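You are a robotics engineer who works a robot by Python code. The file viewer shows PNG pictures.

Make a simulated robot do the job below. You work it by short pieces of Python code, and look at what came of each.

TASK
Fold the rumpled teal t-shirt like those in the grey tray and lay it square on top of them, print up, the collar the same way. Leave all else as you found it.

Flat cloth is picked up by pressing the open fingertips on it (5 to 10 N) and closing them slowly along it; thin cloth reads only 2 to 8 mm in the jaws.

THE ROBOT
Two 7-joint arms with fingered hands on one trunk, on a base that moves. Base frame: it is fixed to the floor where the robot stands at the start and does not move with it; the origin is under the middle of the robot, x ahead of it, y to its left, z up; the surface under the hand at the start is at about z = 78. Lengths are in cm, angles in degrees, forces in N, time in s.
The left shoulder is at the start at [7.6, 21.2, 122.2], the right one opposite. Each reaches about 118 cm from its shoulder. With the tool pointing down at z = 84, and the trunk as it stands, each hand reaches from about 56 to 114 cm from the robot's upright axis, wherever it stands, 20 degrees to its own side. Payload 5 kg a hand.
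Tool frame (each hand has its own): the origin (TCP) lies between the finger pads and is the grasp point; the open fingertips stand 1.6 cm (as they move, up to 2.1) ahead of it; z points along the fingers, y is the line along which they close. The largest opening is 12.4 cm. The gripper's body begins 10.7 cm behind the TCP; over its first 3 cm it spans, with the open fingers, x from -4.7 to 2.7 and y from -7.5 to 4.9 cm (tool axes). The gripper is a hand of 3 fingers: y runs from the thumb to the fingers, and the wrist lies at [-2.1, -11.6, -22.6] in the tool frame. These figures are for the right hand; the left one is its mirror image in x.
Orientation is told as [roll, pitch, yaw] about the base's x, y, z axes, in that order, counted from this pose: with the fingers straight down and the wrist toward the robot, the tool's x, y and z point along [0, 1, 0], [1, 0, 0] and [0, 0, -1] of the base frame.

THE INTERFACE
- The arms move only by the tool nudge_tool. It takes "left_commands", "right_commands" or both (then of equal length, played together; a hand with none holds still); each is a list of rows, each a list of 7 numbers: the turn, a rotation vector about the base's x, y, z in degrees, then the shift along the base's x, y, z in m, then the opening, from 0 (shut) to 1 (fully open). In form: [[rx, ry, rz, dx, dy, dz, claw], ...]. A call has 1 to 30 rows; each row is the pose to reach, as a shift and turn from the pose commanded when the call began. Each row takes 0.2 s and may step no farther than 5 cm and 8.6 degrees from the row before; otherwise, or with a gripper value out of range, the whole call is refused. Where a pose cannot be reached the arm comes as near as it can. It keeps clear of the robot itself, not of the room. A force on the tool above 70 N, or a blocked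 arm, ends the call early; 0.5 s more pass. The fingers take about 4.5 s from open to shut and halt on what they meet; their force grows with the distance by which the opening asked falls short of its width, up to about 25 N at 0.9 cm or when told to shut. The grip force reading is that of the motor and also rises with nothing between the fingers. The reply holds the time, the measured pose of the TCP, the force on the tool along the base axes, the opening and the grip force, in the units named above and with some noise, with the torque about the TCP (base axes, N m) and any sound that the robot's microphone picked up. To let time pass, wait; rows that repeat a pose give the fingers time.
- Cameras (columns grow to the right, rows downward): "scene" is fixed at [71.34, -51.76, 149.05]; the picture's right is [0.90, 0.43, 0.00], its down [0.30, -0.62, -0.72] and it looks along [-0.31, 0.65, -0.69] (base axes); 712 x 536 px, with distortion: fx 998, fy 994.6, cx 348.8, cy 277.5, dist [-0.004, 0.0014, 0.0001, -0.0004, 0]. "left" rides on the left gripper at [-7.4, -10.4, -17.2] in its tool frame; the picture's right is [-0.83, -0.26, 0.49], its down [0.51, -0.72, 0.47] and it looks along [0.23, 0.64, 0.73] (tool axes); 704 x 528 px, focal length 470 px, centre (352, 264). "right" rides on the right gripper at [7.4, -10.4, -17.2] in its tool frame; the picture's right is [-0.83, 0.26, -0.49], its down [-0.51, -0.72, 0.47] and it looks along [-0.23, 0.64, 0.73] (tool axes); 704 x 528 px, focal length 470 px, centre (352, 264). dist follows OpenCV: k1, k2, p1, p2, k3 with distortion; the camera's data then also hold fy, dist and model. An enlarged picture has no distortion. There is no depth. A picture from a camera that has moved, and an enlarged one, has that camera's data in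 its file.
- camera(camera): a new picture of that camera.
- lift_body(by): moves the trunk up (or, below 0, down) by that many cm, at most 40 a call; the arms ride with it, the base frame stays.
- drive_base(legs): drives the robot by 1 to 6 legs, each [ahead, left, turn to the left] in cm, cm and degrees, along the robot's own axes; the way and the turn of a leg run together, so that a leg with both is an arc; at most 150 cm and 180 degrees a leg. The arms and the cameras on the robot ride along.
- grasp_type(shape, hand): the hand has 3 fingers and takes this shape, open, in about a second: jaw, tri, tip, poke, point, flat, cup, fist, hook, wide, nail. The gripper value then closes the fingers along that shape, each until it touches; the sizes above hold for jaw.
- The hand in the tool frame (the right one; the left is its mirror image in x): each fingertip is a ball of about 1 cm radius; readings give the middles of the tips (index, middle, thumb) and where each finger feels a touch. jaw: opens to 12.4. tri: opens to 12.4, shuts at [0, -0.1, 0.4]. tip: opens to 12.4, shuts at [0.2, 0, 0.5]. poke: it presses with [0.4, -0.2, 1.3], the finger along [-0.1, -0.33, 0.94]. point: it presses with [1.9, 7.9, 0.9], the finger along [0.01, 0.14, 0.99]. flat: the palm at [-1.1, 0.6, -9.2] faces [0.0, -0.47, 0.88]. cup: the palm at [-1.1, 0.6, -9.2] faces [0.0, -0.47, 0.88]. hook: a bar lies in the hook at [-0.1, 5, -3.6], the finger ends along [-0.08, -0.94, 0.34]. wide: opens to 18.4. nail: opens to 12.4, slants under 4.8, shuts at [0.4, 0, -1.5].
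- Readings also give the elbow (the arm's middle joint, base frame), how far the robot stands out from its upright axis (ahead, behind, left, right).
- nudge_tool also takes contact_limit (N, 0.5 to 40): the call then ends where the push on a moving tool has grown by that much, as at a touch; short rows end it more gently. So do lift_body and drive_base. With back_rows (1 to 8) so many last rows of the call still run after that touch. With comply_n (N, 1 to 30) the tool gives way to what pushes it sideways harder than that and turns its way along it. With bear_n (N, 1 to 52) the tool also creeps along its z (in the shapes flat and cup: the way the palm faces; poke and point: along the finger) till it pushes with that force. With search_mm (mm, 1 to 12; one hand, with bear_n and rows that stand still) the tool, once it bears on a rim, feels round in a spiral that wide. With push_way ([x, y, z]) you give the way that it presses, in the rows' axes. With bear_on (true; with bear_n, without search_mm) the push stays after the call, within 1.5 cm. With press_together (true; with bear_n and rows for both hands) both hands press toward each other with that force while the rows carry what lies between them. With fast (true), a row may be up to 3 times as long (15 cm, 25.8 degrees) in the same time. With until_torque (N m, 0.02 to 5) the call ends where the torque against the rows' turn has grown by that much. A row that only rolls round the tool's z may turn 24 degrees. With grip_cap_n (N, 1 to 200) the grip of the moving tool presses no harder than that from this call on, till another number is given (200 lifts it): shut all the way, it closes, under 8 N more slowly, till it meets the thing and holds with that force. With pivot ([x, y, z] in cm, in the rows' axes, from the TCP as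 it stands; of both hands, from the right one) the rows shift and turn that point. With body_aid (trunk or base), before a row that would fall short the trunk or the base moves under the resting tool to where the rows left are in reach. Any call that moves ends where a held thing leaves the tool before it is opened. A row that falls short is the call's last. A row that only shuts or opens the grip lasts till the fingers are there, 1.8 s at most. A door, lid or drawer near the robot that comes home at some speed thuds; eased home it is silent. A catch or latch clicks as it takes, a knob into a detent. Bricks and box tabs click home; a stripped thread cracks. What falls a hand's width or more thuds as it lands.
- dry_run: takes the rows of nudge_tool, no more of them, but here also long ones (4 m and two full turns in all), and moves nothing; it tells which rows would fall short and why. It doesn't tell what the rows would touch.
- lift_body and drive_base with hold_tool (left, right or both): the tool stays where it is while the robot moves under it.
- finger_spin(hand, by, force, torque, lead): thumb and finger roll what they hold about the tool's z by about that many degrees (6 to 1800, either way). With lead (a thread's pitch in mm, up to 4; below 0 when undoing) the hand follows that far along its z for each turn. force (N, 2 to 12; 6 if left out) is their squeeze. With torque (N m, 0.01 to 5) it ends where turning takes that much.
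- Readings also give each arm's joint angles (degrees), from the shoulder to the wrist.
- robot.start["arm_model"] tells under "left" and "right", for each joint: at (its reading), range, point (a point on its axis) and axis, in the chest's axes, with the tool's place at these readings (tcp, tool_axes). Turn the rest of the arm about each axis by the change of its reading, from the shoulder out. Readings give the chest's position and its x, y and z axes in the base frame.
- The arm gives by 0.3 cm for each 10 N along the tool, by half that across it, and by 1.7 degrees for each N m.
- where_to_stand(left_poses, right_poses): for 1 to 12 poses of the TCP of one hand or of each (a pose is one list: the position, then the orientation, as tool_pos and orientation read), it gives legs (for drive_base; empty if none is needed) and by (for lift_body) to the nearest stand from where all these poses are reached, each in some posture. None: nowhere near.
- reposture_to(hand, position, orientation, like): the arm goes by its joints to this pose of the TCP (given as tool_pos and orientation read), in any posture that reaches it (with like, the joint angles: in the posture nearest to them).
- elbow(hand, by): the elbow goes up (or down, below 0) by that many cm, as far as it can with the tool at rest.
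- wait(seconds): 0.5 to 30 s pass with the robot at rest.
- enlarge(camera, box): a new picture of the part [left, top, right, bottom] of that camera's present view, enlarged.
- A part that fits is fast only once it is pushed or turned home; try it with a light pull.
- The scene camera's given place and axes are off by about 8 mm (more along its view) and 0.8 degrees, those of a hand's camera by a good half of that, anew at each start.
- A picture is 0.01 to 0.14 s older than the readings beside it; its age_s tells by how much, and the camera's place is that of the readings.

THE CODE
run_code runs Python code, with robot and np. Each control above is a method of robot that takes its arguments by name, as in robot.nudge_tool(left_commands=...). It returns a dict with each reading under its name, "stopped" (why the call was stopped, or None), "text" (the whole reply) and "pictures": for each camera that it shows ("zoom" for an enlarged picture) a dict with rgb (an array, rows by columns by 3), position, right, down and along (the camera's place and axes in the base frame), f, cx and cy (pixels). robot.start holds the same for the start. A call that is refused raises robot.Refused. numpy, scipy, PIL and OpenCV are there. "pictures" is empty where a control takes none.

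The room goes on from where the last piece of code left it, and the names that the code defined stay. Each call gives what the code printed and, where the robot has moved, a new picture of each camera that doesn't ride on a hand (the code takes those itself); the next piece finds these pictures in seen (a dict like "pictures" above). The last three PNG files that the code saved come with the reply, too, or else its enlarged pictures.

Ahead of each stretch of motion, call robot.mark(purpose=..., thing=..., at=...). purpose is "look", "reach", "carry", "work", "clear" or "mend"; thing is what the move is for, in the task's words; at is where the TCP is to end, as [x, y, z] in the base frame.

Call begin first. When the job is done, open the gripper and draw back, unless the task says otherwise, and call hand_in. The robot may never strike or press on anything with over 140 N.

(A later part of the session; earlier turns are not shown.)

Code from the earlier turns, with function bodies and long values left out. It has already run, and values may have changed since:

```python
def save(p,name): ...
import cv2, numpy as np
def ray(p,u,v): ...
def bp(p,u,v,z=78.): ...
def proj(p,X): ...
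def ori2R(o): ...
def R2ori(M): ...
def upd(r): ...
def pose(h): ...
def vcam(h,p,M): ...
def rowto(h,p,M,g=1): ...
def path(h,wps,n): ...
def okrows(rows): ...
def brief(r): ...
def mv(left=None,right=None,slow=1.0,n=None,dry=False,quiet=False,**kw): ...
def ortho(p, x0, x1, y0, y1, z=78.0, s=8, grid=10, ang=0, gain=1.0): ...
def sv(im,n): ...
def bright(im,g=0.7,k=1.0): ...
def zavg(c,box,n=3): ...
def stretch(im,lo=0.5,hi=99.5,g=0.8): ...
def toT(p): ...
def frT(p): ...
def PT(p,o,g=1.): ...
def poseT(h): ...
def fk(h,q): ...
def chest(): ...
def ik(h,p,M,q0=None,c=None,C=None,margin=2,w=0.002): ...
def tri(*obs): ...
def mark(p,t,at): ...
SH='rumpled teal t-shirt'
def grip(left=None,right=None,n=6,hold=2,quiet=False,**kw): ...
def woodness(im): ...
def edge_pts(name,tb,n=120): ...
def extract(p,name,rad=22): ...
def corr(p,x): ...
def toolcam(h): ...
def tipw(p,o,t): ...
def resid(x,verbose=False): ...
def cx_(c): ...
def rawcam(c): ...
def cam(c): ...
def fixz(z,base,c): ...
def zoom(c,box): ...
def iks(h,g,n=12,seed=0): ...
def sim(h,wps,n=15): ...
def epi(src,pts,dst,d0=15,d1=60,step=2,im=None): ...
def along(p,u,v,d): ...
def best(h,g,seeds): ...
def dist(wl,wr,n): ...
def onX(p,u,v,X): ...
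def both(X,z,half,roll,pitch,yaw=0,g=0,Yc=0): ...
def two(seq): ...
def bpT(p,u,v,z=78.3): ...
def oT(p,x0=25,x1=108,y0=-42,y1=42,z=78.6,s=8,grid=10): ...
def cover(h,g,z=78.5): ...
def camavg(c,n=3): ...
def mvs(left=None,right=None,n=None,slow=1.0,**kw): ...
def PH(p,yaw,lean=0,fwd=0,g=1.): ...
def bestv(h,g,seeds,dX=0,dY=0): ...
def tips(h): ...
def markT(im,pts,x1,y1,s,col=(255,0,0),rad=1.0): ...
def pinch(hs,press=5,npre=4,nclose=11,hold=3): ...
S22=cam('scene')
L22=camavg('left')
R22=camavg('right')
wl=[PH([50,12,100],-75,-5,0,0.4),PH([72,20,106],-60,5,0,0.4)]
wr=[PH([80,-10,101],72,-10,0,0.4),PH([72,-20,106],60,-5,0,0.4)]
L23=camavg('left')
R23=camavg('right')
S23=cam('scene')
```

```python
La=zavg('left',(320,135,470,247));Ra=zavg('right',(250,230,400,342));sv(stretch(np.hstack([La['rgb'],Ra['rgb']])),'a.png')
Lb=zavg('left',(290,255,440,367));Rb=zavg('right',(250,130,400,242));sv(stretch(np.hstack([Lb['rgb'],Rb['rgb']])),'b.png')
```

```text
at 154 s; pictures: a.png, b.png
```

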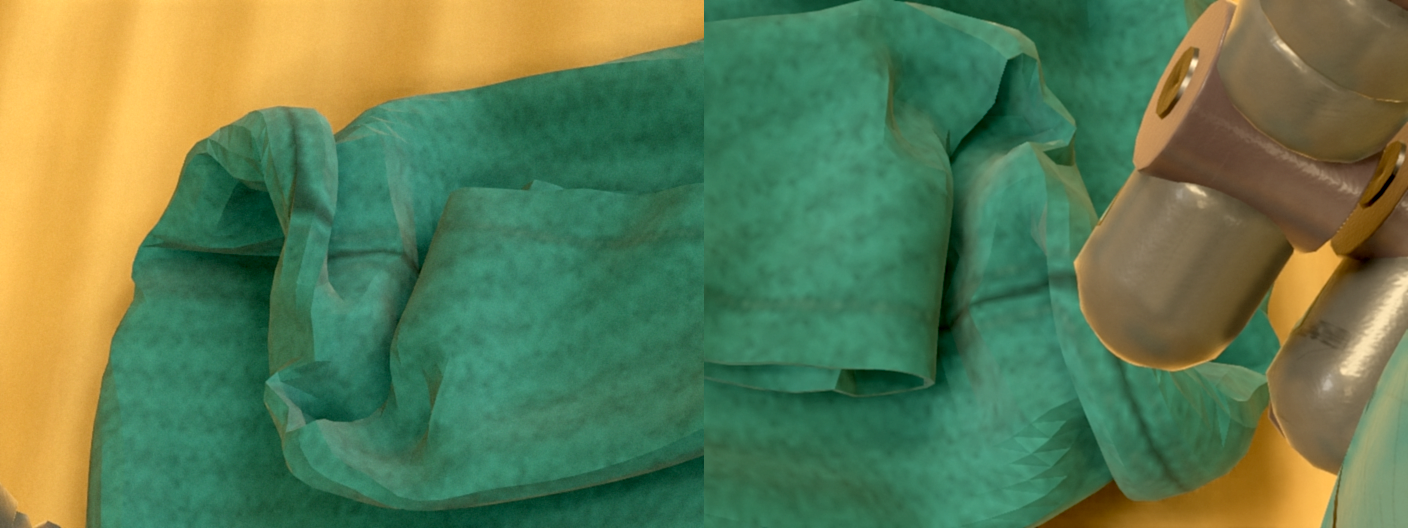

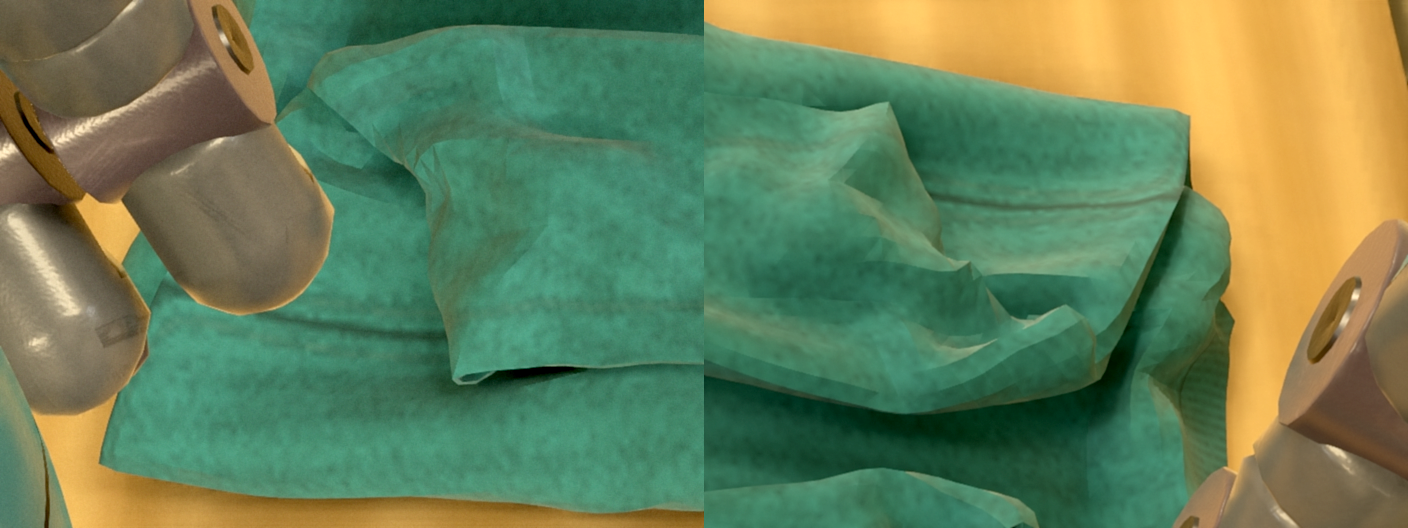

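```python
La0,Ra0=La,Ra
mark('reach',SH,[93.5,11,86])
wl=[PH([86,15,96],-30,0,0,0.38),PH([93.6,11.3,86],-15,0,0,0.36)]
wr=[PH([84,-15,96],30,0,0,0.38),PH([89.5,-11.3,87],15,0,0,0.34)]
r=mvs(left=wl,right=wr)
L24=camavg('left');R24=camavg('right');sv(bright(np.hstack([L24['rgb'],R24['rgb']])),'b.png')
a=markT(bright(oT(L24,78,104,-18,18,z=79,s=19,grid=5)),tips('left'),104,18,19);b=markT(bright(oT(R24,78,104,-18,18,z=80,s=19,grid=5)),tips('right'),104,18,19)
sv(np.hstack([a,b]),'a.png')
```

```text
t 156.1 stopped None
  left [93.86, -9.44, 86.05] [-0.3, 0.4, -27.7] F [0.2, -0.3, 0.1] w 4.51 gf 0.1 q [100.3, 26.2, -71.6, 61.9, 57.7, -56.5, 22.9] el [52.01, 27.63, 109.09]
  right [84.93, -30.51, 87.0] [0.1, 0.4, 2.5] F [0.2, 0.1, -0.1] w 4.2 gf 0.1 q [123.0, 26.5, -114.6, 70.7, 78.1, -38.5, 39.5] el [34.99, -49.39, 123.92]
   left joints allow a turn about the tool's z of: [60.0, -100.0] | right joints allow a turn about the tool's z of: [110.0, -70.0] | trunk travel left (down, up): [-41.5, 14.9] | robot x, y, heading: [-6.14, 1.29, -13.7] | chest position: [-0.35, -0.01, 123.0]
at 156 s; pictures: scene, b.png, a.png
```

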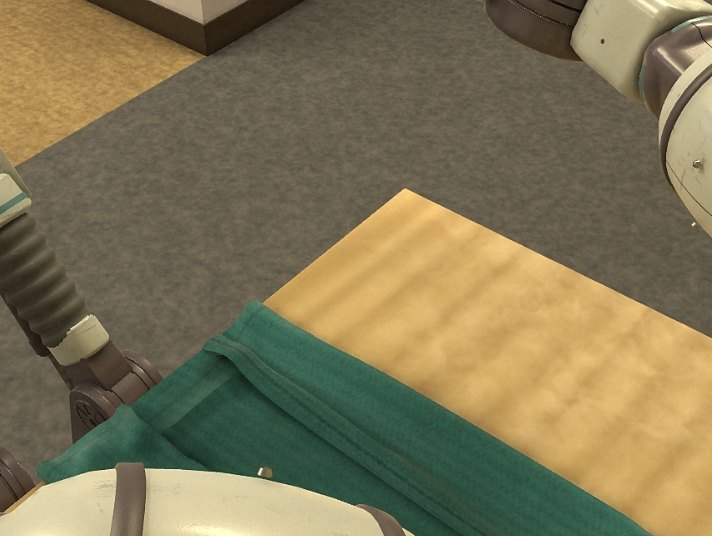

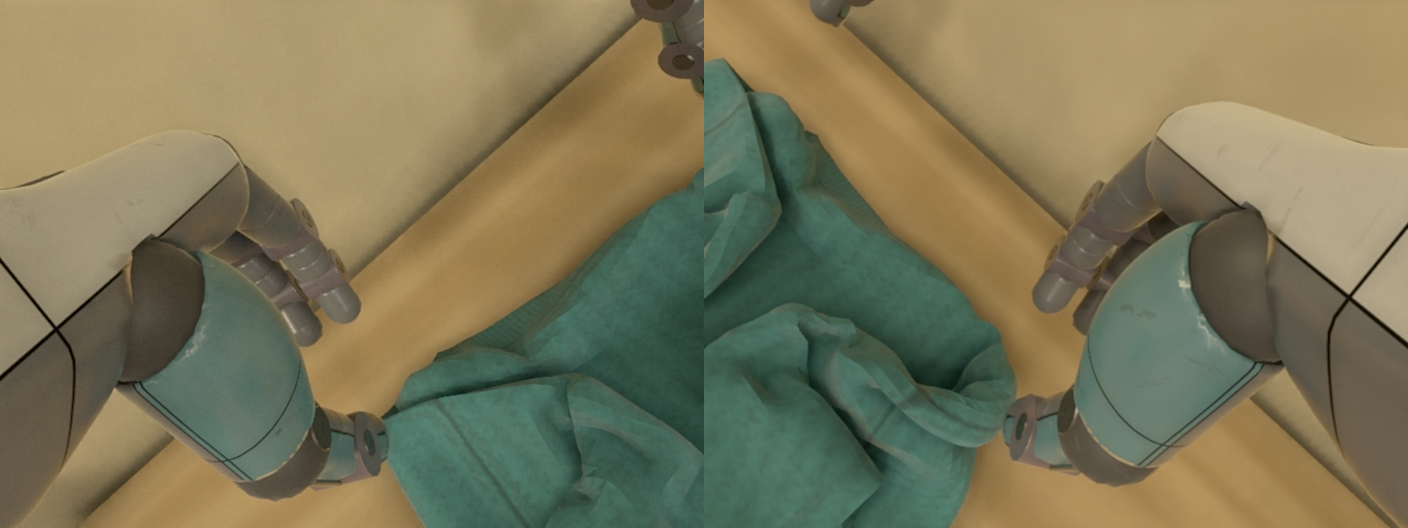

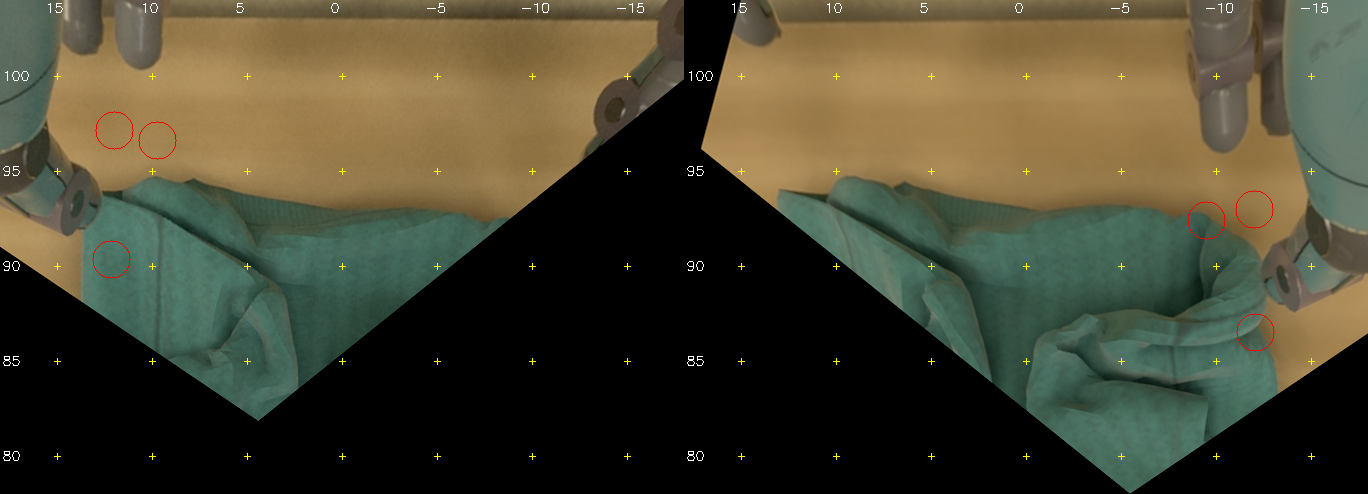

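```python
Rc_=zavg('right',(130,300,330,450));sv(epi(La0,[(297,112),(318,212),(300,165)],Rc_,52,70,1),'a.png')
sv(stretch(Rc_['rgb']),'b.png')
```

```text
at 156 s; pictures: a.png, b.png
```

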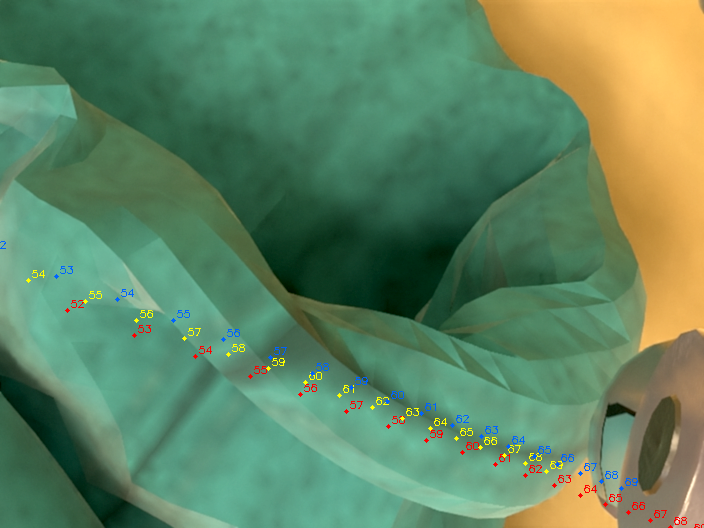

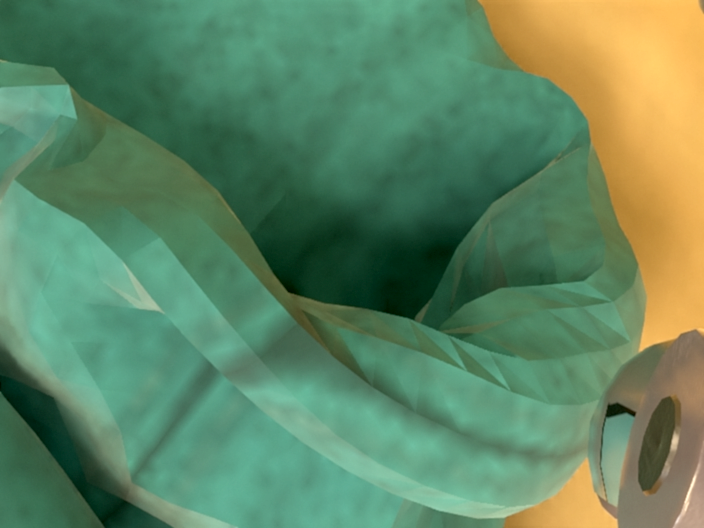

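```python
print(along(La0,318,212,58.5),along(La0,297,112,60.5),along(La0,300,165,59.8))
print(tri((La0,318,212),(Rc_,250,365)),tri((La0,418,270),(Rc_,135,478)),tri((La0,190,155),(Rc_,600,270)))
```

```text
[85.64 -7.93 81.54] [ 86.57 -11.11  81.81] [86.43 -9.6  81.49]
(array([85.65, -7.98, 81.49]), [0.02, 0.02]) (array([84.48, -7.97, 78.11]), [0.11, 0.11]) (array([ 90.25, -11.02,  81.13]), [0.03, 0.03])
at 156 s; pictures: none, as the robot has not moved
```

```python
mark('reach',SH,[86.8,-10.6,81])
r=mvs(left=PH([93.5,11.2,80.2],-15,0,0,0.36),right=[PH([87.2,-10.8,84.5],15,0,0,0.26),PH([86.8,-10.6,81.0],15,0,0,0.25)],n=7,quiet=True)
R25=cam('right')
r=grip(right=0,n=3,hold=1,quiet=True)
r=pinch({'left':-1})
print(poseT('left'),poseT('right'))
L26=cam('left');R26=cam('right');sv(bright(np.hstack([L26['rgb'],R26['rgb']])),'b.png');sv(bright(R25['rgb']),'a.png')
```

```text
t 163.7 stopped None
  left [91.9, -8.57, 79.33] [0.3, -0.7, -27.7] F [1.5, -1.3, 5.0] w 0.74 gf 25.2 q [95.0, 27.8, -71.9, 64.9, 52.6, -52.1, 26.1] el [50.51, 29.22, 105.4]
  right [82.39, -29.31, 81.1] [-0.2, -0.5, 2.6] F [0.2, 0.2, 0.2] w 0.31 gf 25.0 q [120.5, 27.2, -117.5, 74.9, 68.1, -35.2, 49.8] el [34.61, -49.9, 121.8]
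   left_mean force: [1.56, -1.48, 5.53] | right_mean force: [0.17, 0.23, 0.16] | left joints allow a turn about the tool's z of: [60.0, -100.0] | trunk travel left (down, up): [-41.5, 14.9] | robot x, y, heading: [-6.13, 1.29, -13.7] | chest position: [-0.38, -0.0, 122.97]
(array([91.56, 11.68, 79.33]), array([  0.3,  -0.7, -15.1])) (array([ 86.8 , -10.63,  81.1 ]), array([-0.2, -0.5, 15.2]))
at 164 s; pictures: scene, b.png, a.png
```

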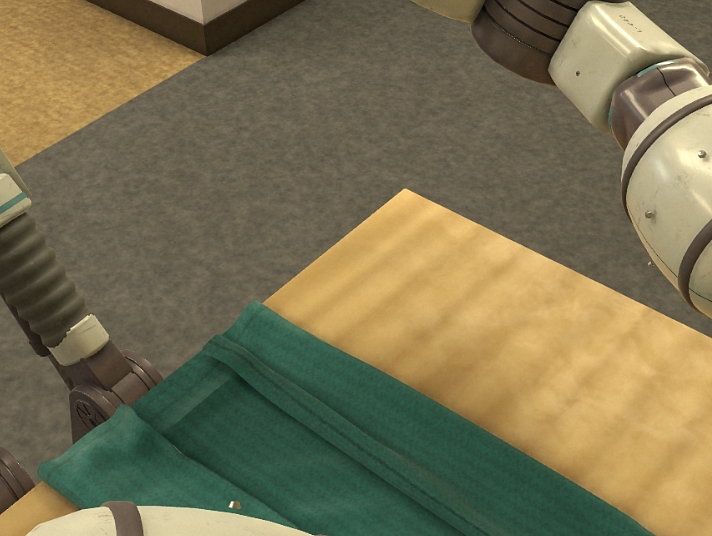

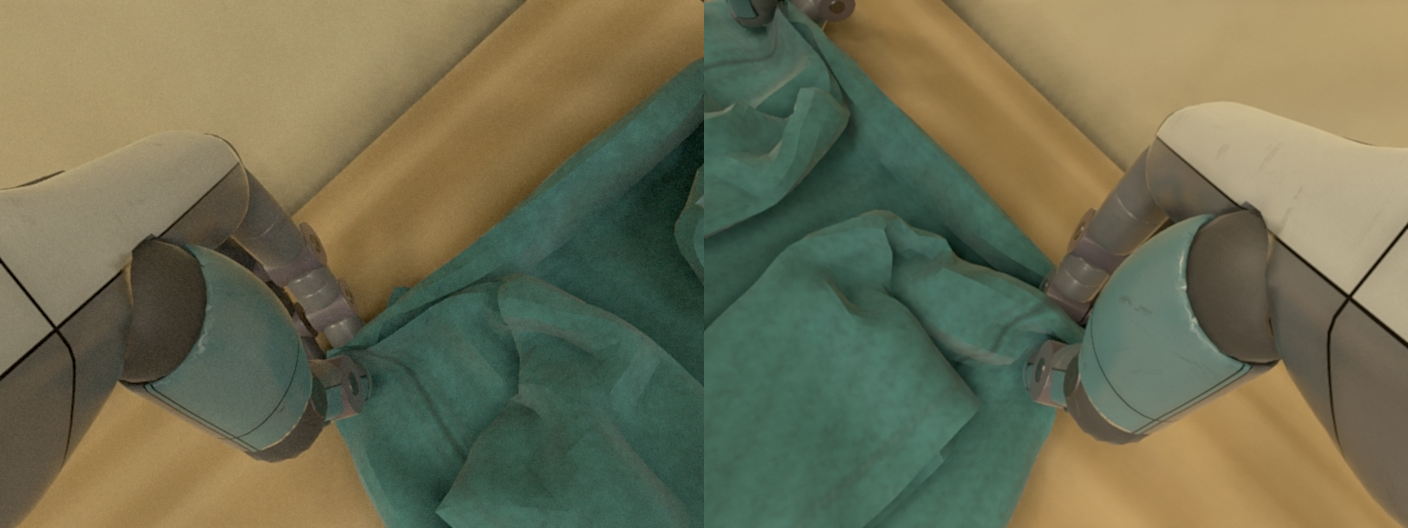

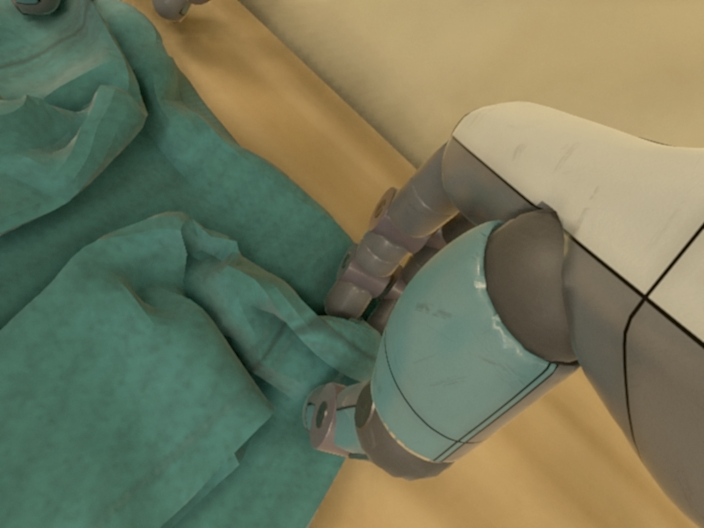

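```python
mark('work',SH,[92.5,11.8,87.5])
r=mvs(left=[PH([91.6,11.8,83.5],-15,0,0,0),PH([92.3,11.8,87.5],-15,0,0,0)],right=[PH([89.5,-11,85],15,0,0,0),PH([92.8,-11.6,88.5],15,0,0,0)],n=8)
L27=camavg('left');R27=camavg('right');S27=cam('scene');sv(bright(np.hstack([L27['rgb'],R27['rgb']])),'b.png')
```

```text
t 165.9 stopped None
  left [92.69, -8.61, 87.25] [-0.2, 0.3, -27.7] F [0.0, -0.4, -0.6] w 0.36 gf 24.8 q [99.9, 28.3, -70.4, 66.2, 56.7, -58.4, 24.4] el [51.71, 29.38, 109.1]
  right [88.04, -31.54, 88.36] [0.1, 0.3, 2.1] F [-0.2, 0.7, -0.5] w 0.31 gf 25.1 q [122.1, 23.8, -112.6, 63.2, 83.4, -39.5, 32.4] el [36.29, -47.51, 123.4]
   left joints allow a turn about the tool's z of: [60.0, -100.0] | right joints allow a turn about the tool's z of: [100.0, -60.0] | trunk travel left (down, up): [-41.5, 14.9] | robot x, y, heading: [-6.14, 1.29, -13.7] | chest position: [-0.33, -0.01, 122.98]
at 167 s; pictures: scene, b.png
```

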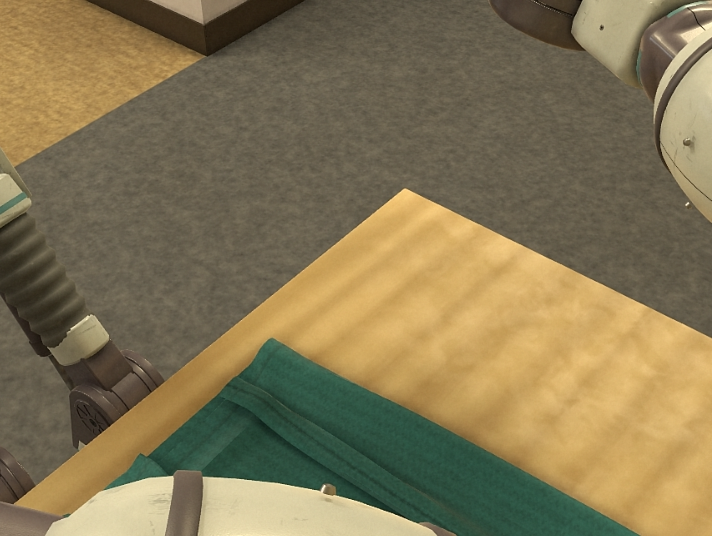

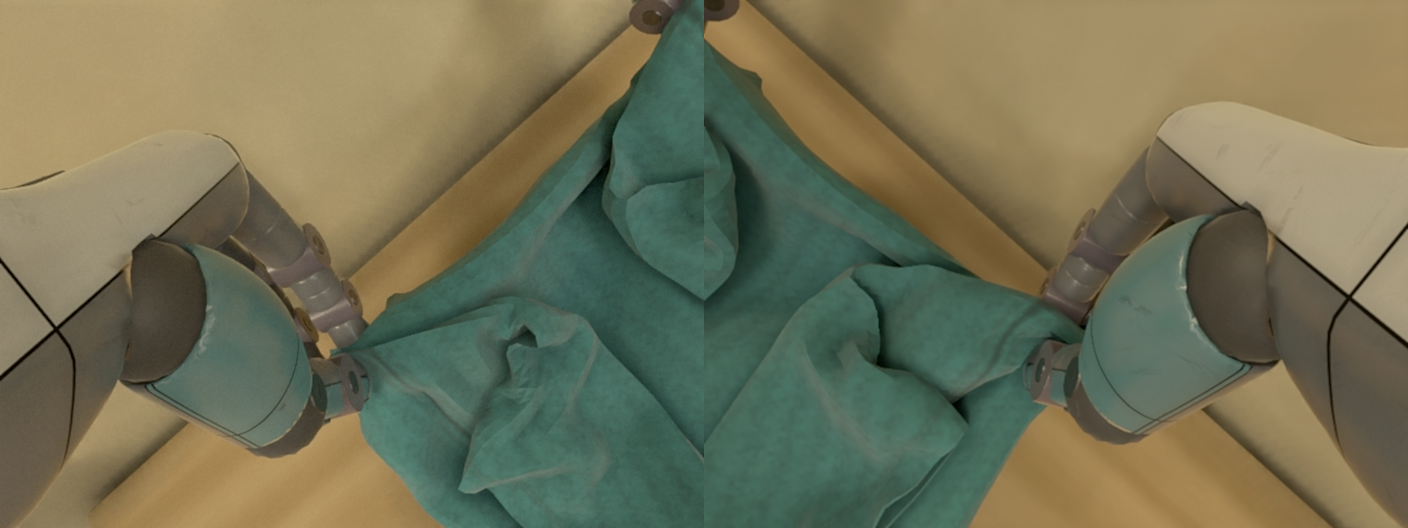

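```python
La=zavg('left',(340,220,560,385));Ra=zavg('right',(0,20,220,185));sv(stretch(np.hstack([La['rgb'],Ra['rgb']])),'a.png')
Lb=zavg('left',(520,0,704,138));Rb=zavg('right',(170,190,390,355));sv(stretch(np.hstack([Lb['rgb'],Rb['rgb']])),'b.png')
print(tri((L27,391,297),(R27,57,76)))
print('hem',bpT(S27,272,339,79),bpT(S27,140,455,79))
```

```text
(array([95.58,  8.14, 84.54]), [0.37, 0.37])
hem [33.57 10.75 79.  ] [33.89 -6.52 79.  ]
at 174 s; pictures: a.png, b.png
```

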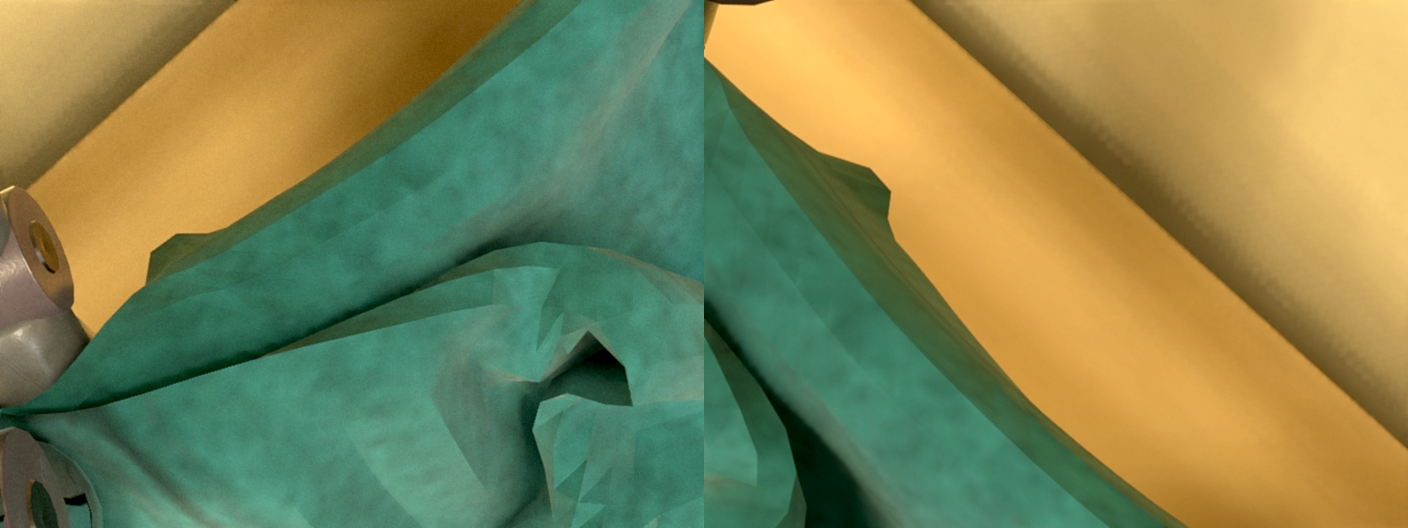

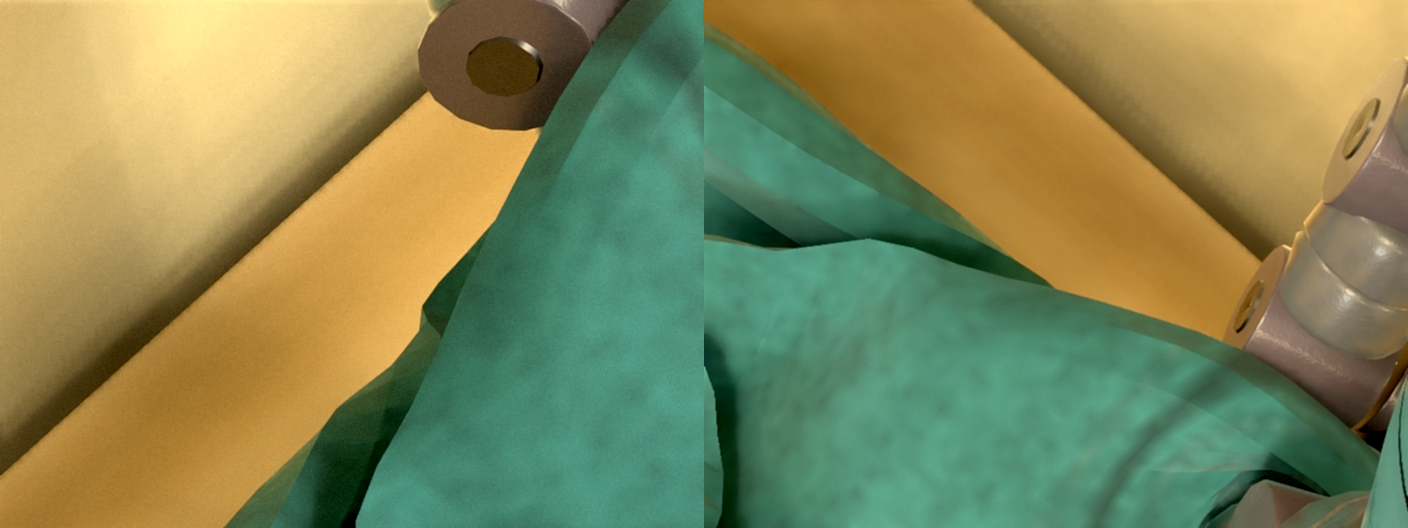

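```python
mark('work',SH,[90,11.8,80.6])
r=mvs(left=[PH([95.3,11.8,87],-15,0,-5,0),PH([94.3,11.8,84],-15,0,-10,0),PH([91.5,11.8,81.8],-15,0,-12,0)],
      right=[PH([95.3,-11.8,88],15,0,-5,0),PH([94.3,-11.8,85.2],15,0,-10,0),PH([91.5,-11.6,83],15,0,-12,0)],n=10)
L28=camavg('left');R28=camavg('right');S28=cam('scene');sv(bright(np.hstack([L28['rgb'],R28['rgb']])),'b.png')
```

```text
t 176.7 stopped None
  left [91.89, -8.45, 81.79] [-3.1, 11.5, -27.5] F [0.3, -0.4, 0.3] w 0.36 gf 24.6 q [99.0, 22.2, -69.0, 53.1, 63.8, -63.9, 16.1] el [52.0, 24.4, 108.0]
  right [86.81, -31.28, 83.05] [3.0, 11.2, 2.6] F [0.4, 0.3, 0.2] w 0.31 gf 25.3 q [116.3, 19.2, -108.4, 51.2, 95.3, -48.2, 18.4] el [38.29, -44.08, 119.0]
   left joints allow a turn about the tool's z of: [40.0, -80.0] | right joints allow a turn about the tool's z of: [80.0, -40.0] | trunk travel left (down, up): [-41.5, 14.9] | robot x, y, heading: [-6.13, 1.29, -13.7] | chest position: [-0.35, -0.0, 123.02]
at 177 s; pictures: scene, b.png
```

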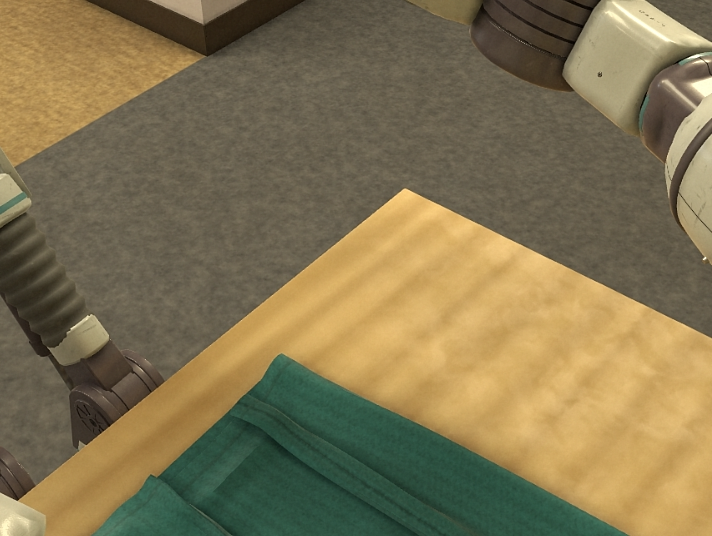

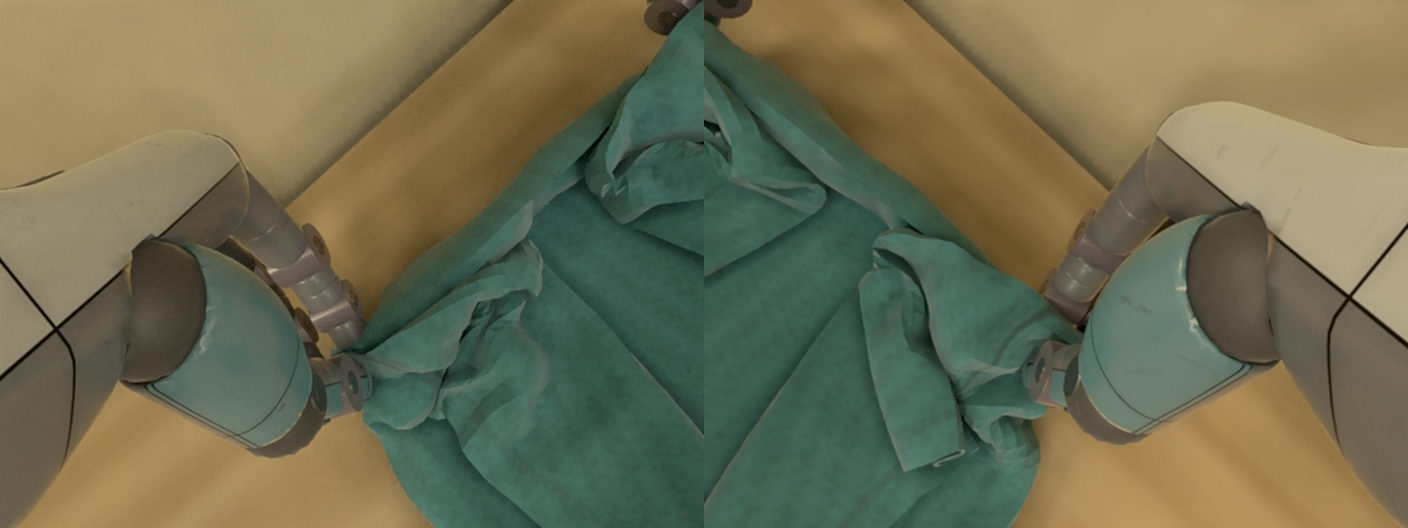

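```python
La=zavg('left',(340,170,600,365));Ra=zavg('right',(0,20,260,215));sv(stretch(np.hstack([La['rgb'],Ra['rgb']])),'a.png')
sv(bright(np.hstack([oT(p,76,104,-18,18,z=81,s=19,grid=5) for p in(L28,R28)])),'b.png')
print('hem',bpT(S28,280,354,79))
```

```text
hem [35.46  9.79 79.  ]
at 177 s; pictures: a.png, b.png
```

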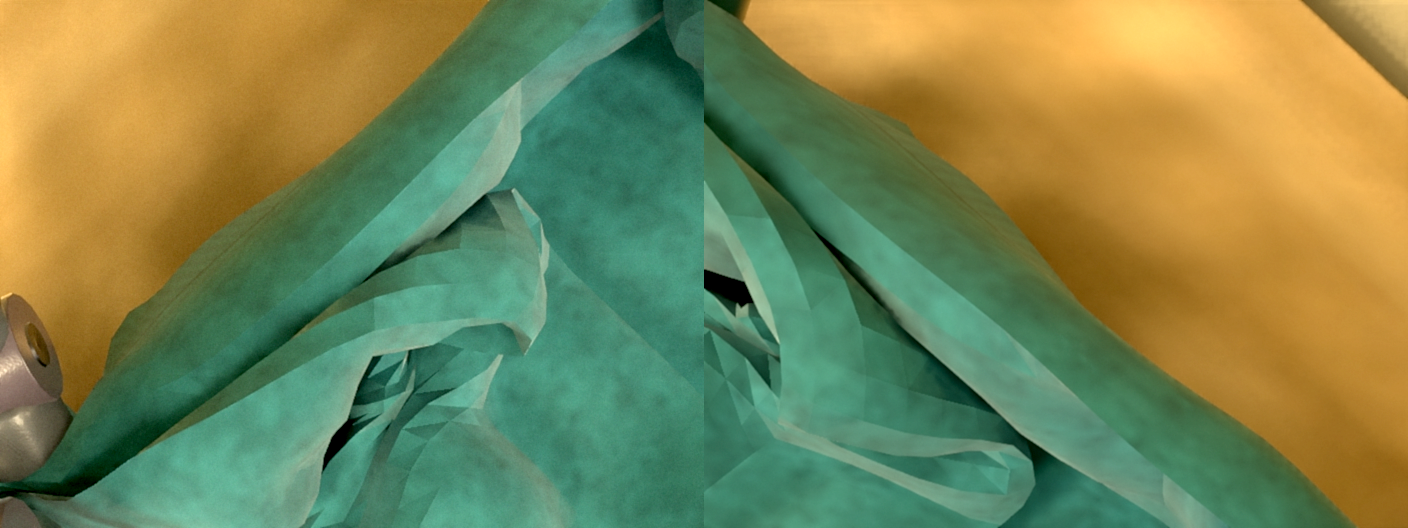

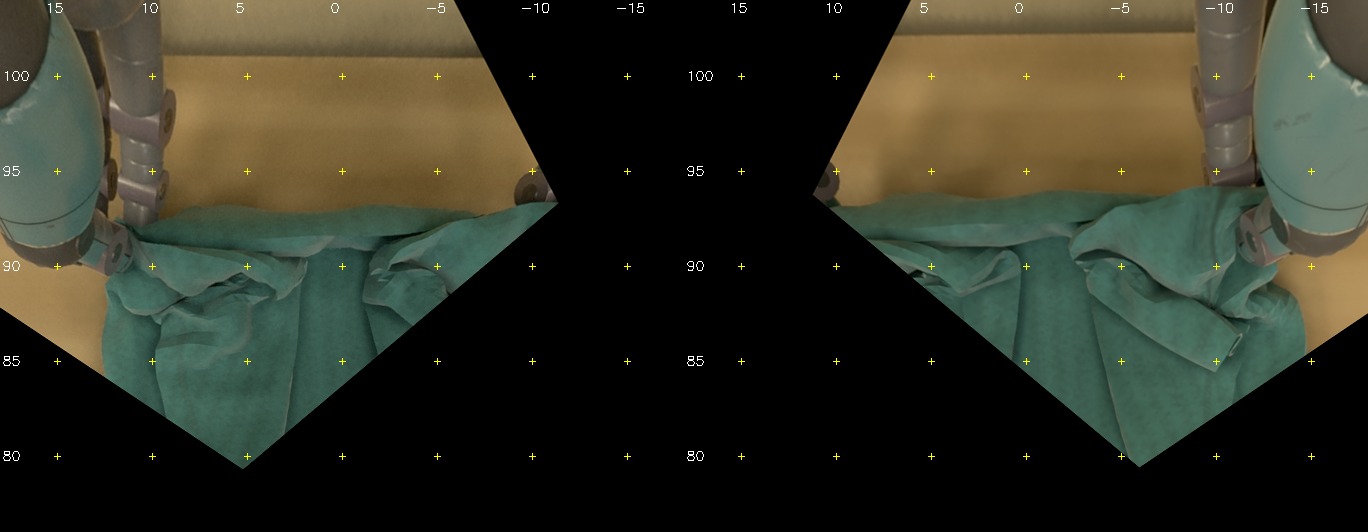

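```python
mark('work',SH,[88,11.8,80.2])
r=mvs(left=[PH([89.3,11.8,81.0],-15,0,-12,0),PH([87.8,11.8,80.3],-15,0,-12,0)],
      right=[PH([89.3,-11.6,82],15,0,-12,0),PH([87.6,-11.6,81],15,0,-12,0)],n=5)
L29=camavg('left');R29=camavg('right');sv(bright(np.hstack([L29['rgb'],R29['rgb']])),'b.png')
sv(bright(np.hstack([oT(p,76,104,-18,18,z=79.5,s=19,grid=5) for p in(L29,R29)])),'a.png')
```

```text
t 178.0 stopped None
  left [88.28, -7.58, 80.36] [-3.1, 11.4, -27.9] F [1.1, -1.0, 2.4] w 0.36 gf 25.1 q [97.0, 27.0, -71.0, 63.1, 62.7, -63.9, 21.7] el [51.09, 28.51, 106.81]
  right [82.94, -30.5, 81.17] [3.3, 11.8, 2.6] F [1.3, 0.6, 2.5] w 0.31 gf 25.1 q [117.6, 23.3, -111.8, 61.3, 91.9, -45.8, 26.0] el [36.5, -47.1, 119.8]
   left joints allow a turn about the tool's z of: [60.0, -100.0] | right joints allow a turn about the tool's z of: [90.0, -50.0] | trunk travel left (down, up): [-41.5, 14.9] | robot x, y, heading: [-6.13, 1.29, -13.7] | chest position: [-0.38, 0.02, 122.95]
at 178 s; pictures: scene, b.png, a.png
```

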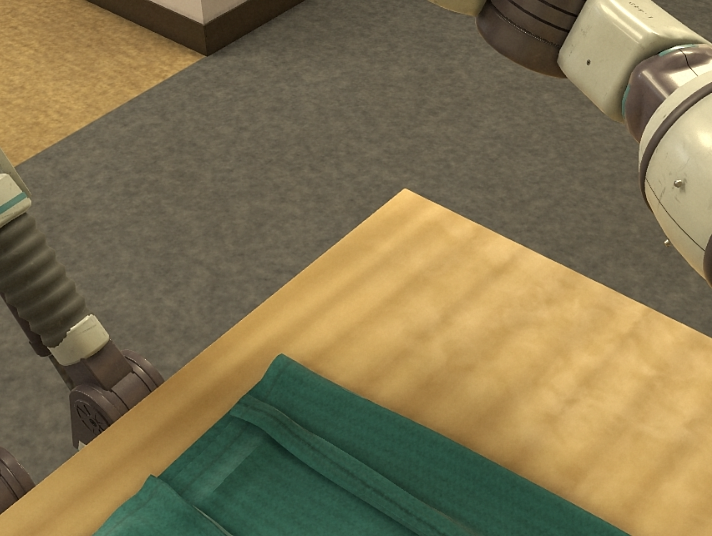

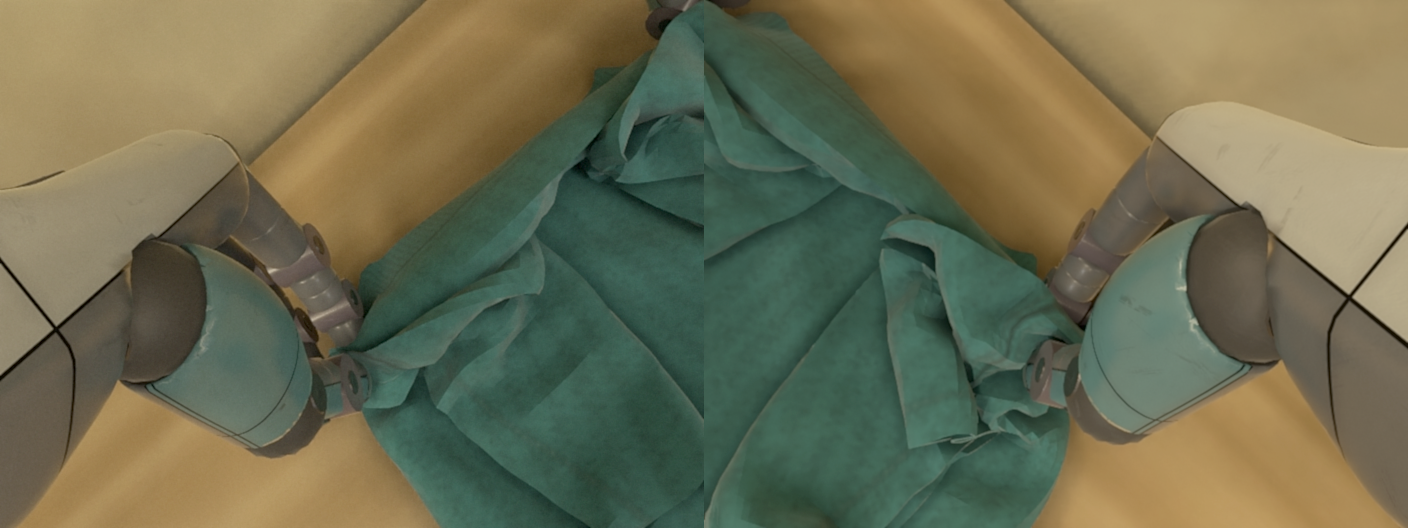

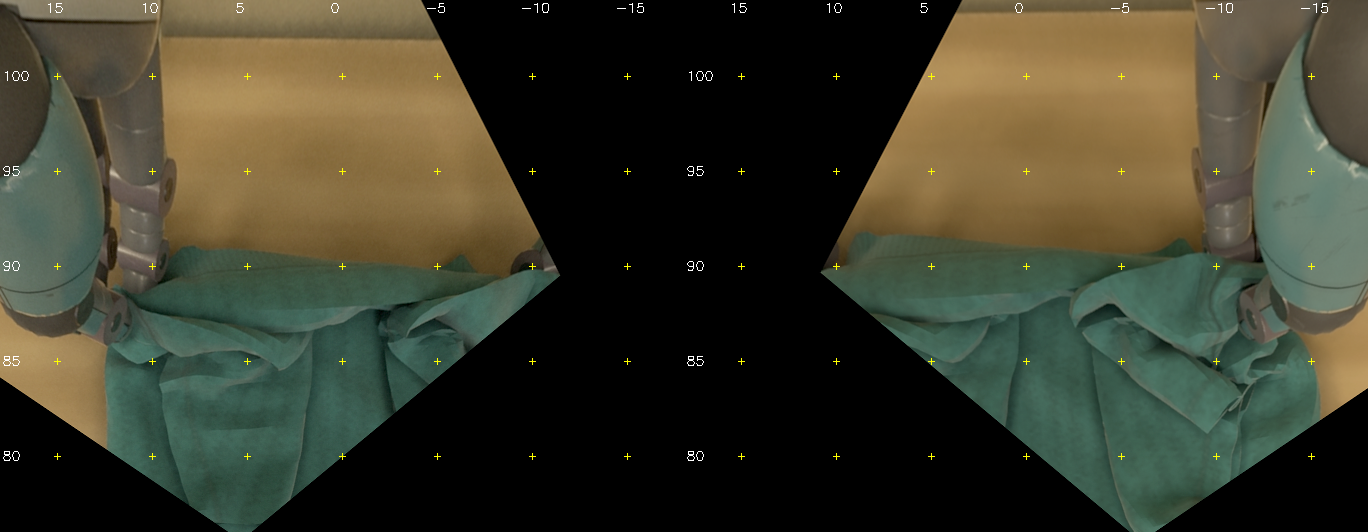

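```python
mark('work',SH,[97,11.7,79.9])
r=mvs(left=[PH([91,11.8,80.4],-15,0,-7,0),PH([94.5,11.7,80.1],-15,0,-2,0),PH([97,11.7,79.9],-15,0,2,0)],
      right=[PH([91.2,-11.5,81.2],15,0,-7,0),PH([95,-11.3,80.8],15,0,-2,0),PH([98,-11.2,80.6],15,0,2,0)],n=12)
L30=camavg('left');R30=camavg('right');S30=cam('scene');sv(bright(np.hstack([L30['rgb'],R30['rgb']])),'b.png')
sv(bright(np.hstack([oT(p,80,108,-18,18,z=79.2,s=19,grid=5) for p in(L30,R30)])),'a.png')
```

```text
t 180.9 stopped None
  left [97.13, -9.75, 79.87] [0.5, -1.6, -27.8] F [0.6, -0.1, 0.5] w 0.36 gf 25.4 q [96.9, 21.0, -69.3, 50.5, 55.8, -49.0, 16.6] el [51.6, 23.48, 106.3]
  right [93.17, -32.22, 80.64] [-0.5, -1.5, 2.7] F [-1.6, 0.2, 2.7] w 0.31 gf 24.7 q [112.5, 15.6, -108.5, 43.8, 87.9, -34.6, 18.9] el [39.32, -41.41, 115.91]
   left joints allow a turn about the tool's z of: [40.0, -80.0] | right joints allow a turn about the tool's z of: [70.0, -30.0] | trunk travel left (down, up): [-41.5, 14.9] | robot x, y, heading: [-6.13, 1.29, -13.7] | chest position: [-0.39, 0.03, 123.01]
at 181 s; pictures: scene, b.png, a.png
```

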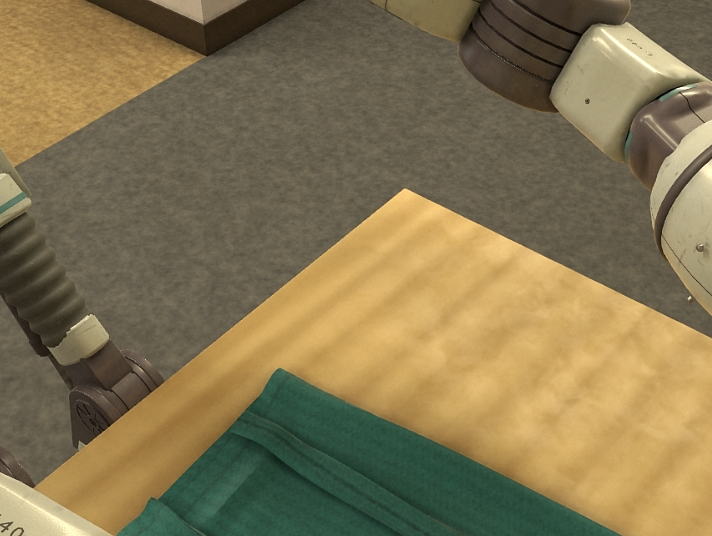

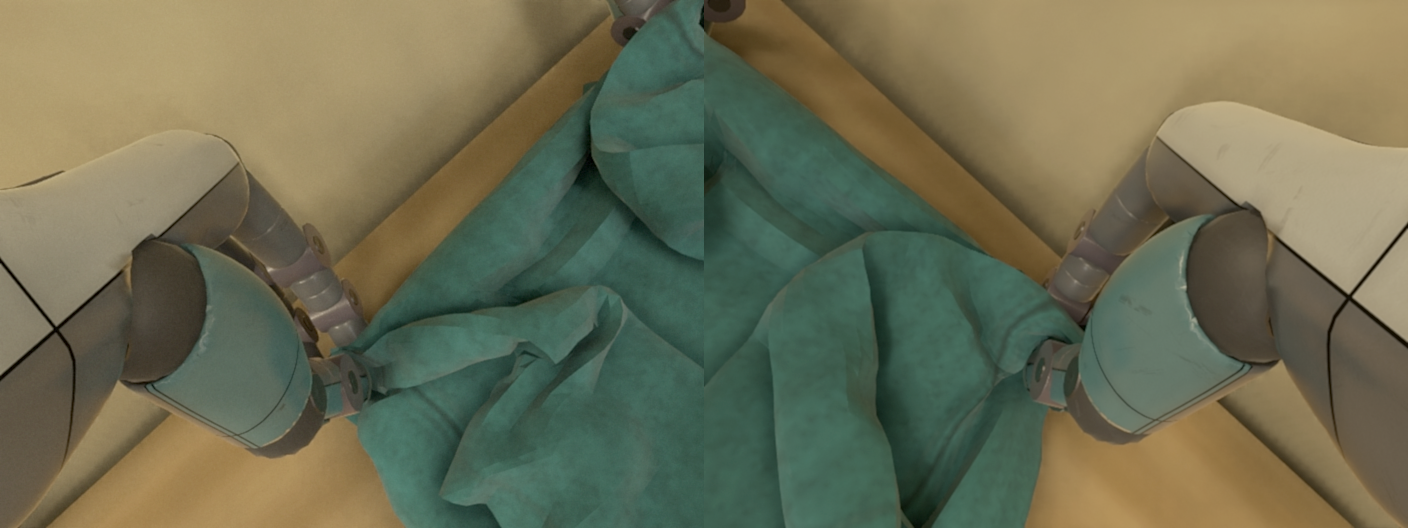

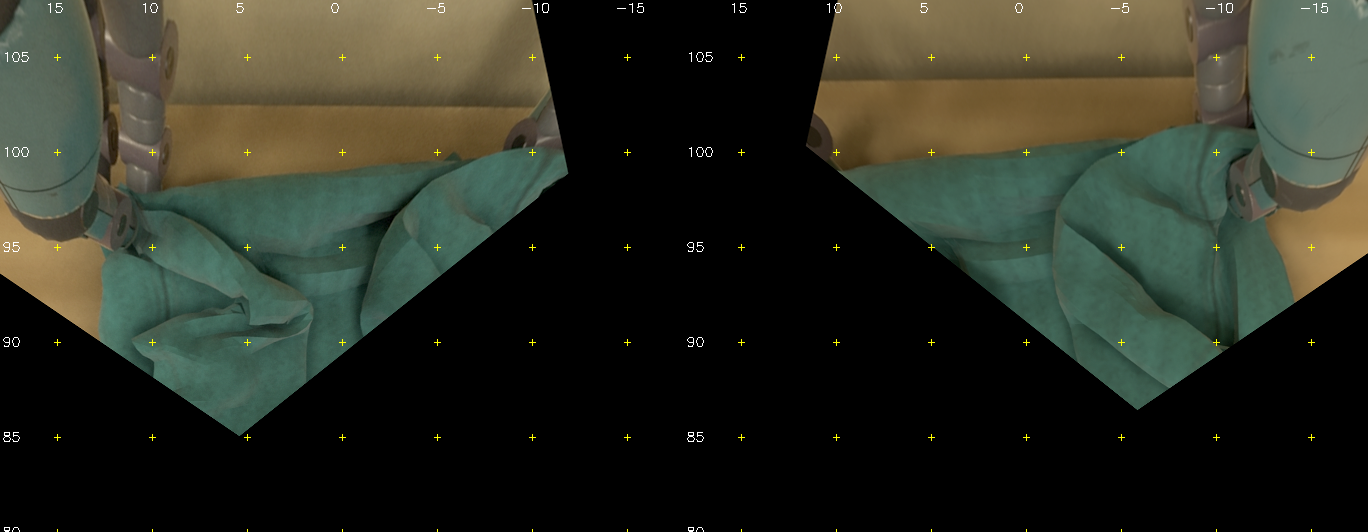

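```python
mark('clear',SH,[94,13,90])
r=mvs(left=PH([97,11.7,80.6],-15,0,2,0.22),right=PH([98,-11.2,81.3],15,0,2,0.22),n=6,quiet=True)
mark('reach',SH,[66,16,108])
wl=[PH([96.8,11.9,86],-15,0,2,0.25),PH([86,15,100],-25,0,-5,0.36),PH([66,17,110],-30,0,-15,0.4)]
wr=[PH([97.8,-11.4,87],15,0,2,0.25),PH([86,-16,100],25,0,-5,0.36),PH([66,-21,110],30,0,-15,0.4)]
r=mvs(left=wl,right=wr)
L31=camavg('left');R31=camavg('right');S31=cam('scene');sv(bright(np.hstack([L31['rgb'],R31['rgb']])),'b.png')
sv(bright(np.hstack([oT(p,28,106,-24,20,z=79,s=10,grid=5) for p in(L31,S31,R31)])),'a.png')
```

```text
t 186.6 stopped None
  left [68.21, 2.2, 109.98] [-7.2, 12.6, -43.0] F [0.5, 0.0, 0.0] w 4.73 gf 0.1 q [108.4, 50.1, -61.1, 103.9, 84.6, -86.9, 24.9] el [46.61, 46.01, 117.7]
  right [59.92, -34.94, 110.02] [7.9, 12.8, 18.6] F [0.2, 0.1, -0.3] w 4.82 gf 0.0 q [141.1, 52.9, -105.3, 101.4, 103.8, -64.9, 17.8] el [16.6, -63.09, 133.1]
   left joints allow a turn about the tool's z of: [150.0, -170.0] | right joints allow a turn about the tool's z of: [170.0, -140.0] | trunk travel left (down, up): [-41.5, 14.9] | robot x, y, heading: [-6.13, 1.29, -13.7] | chest position: [-0.31, 0.0, 122.89]
at 187 s; pictures: scene, b.png, a.png
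```

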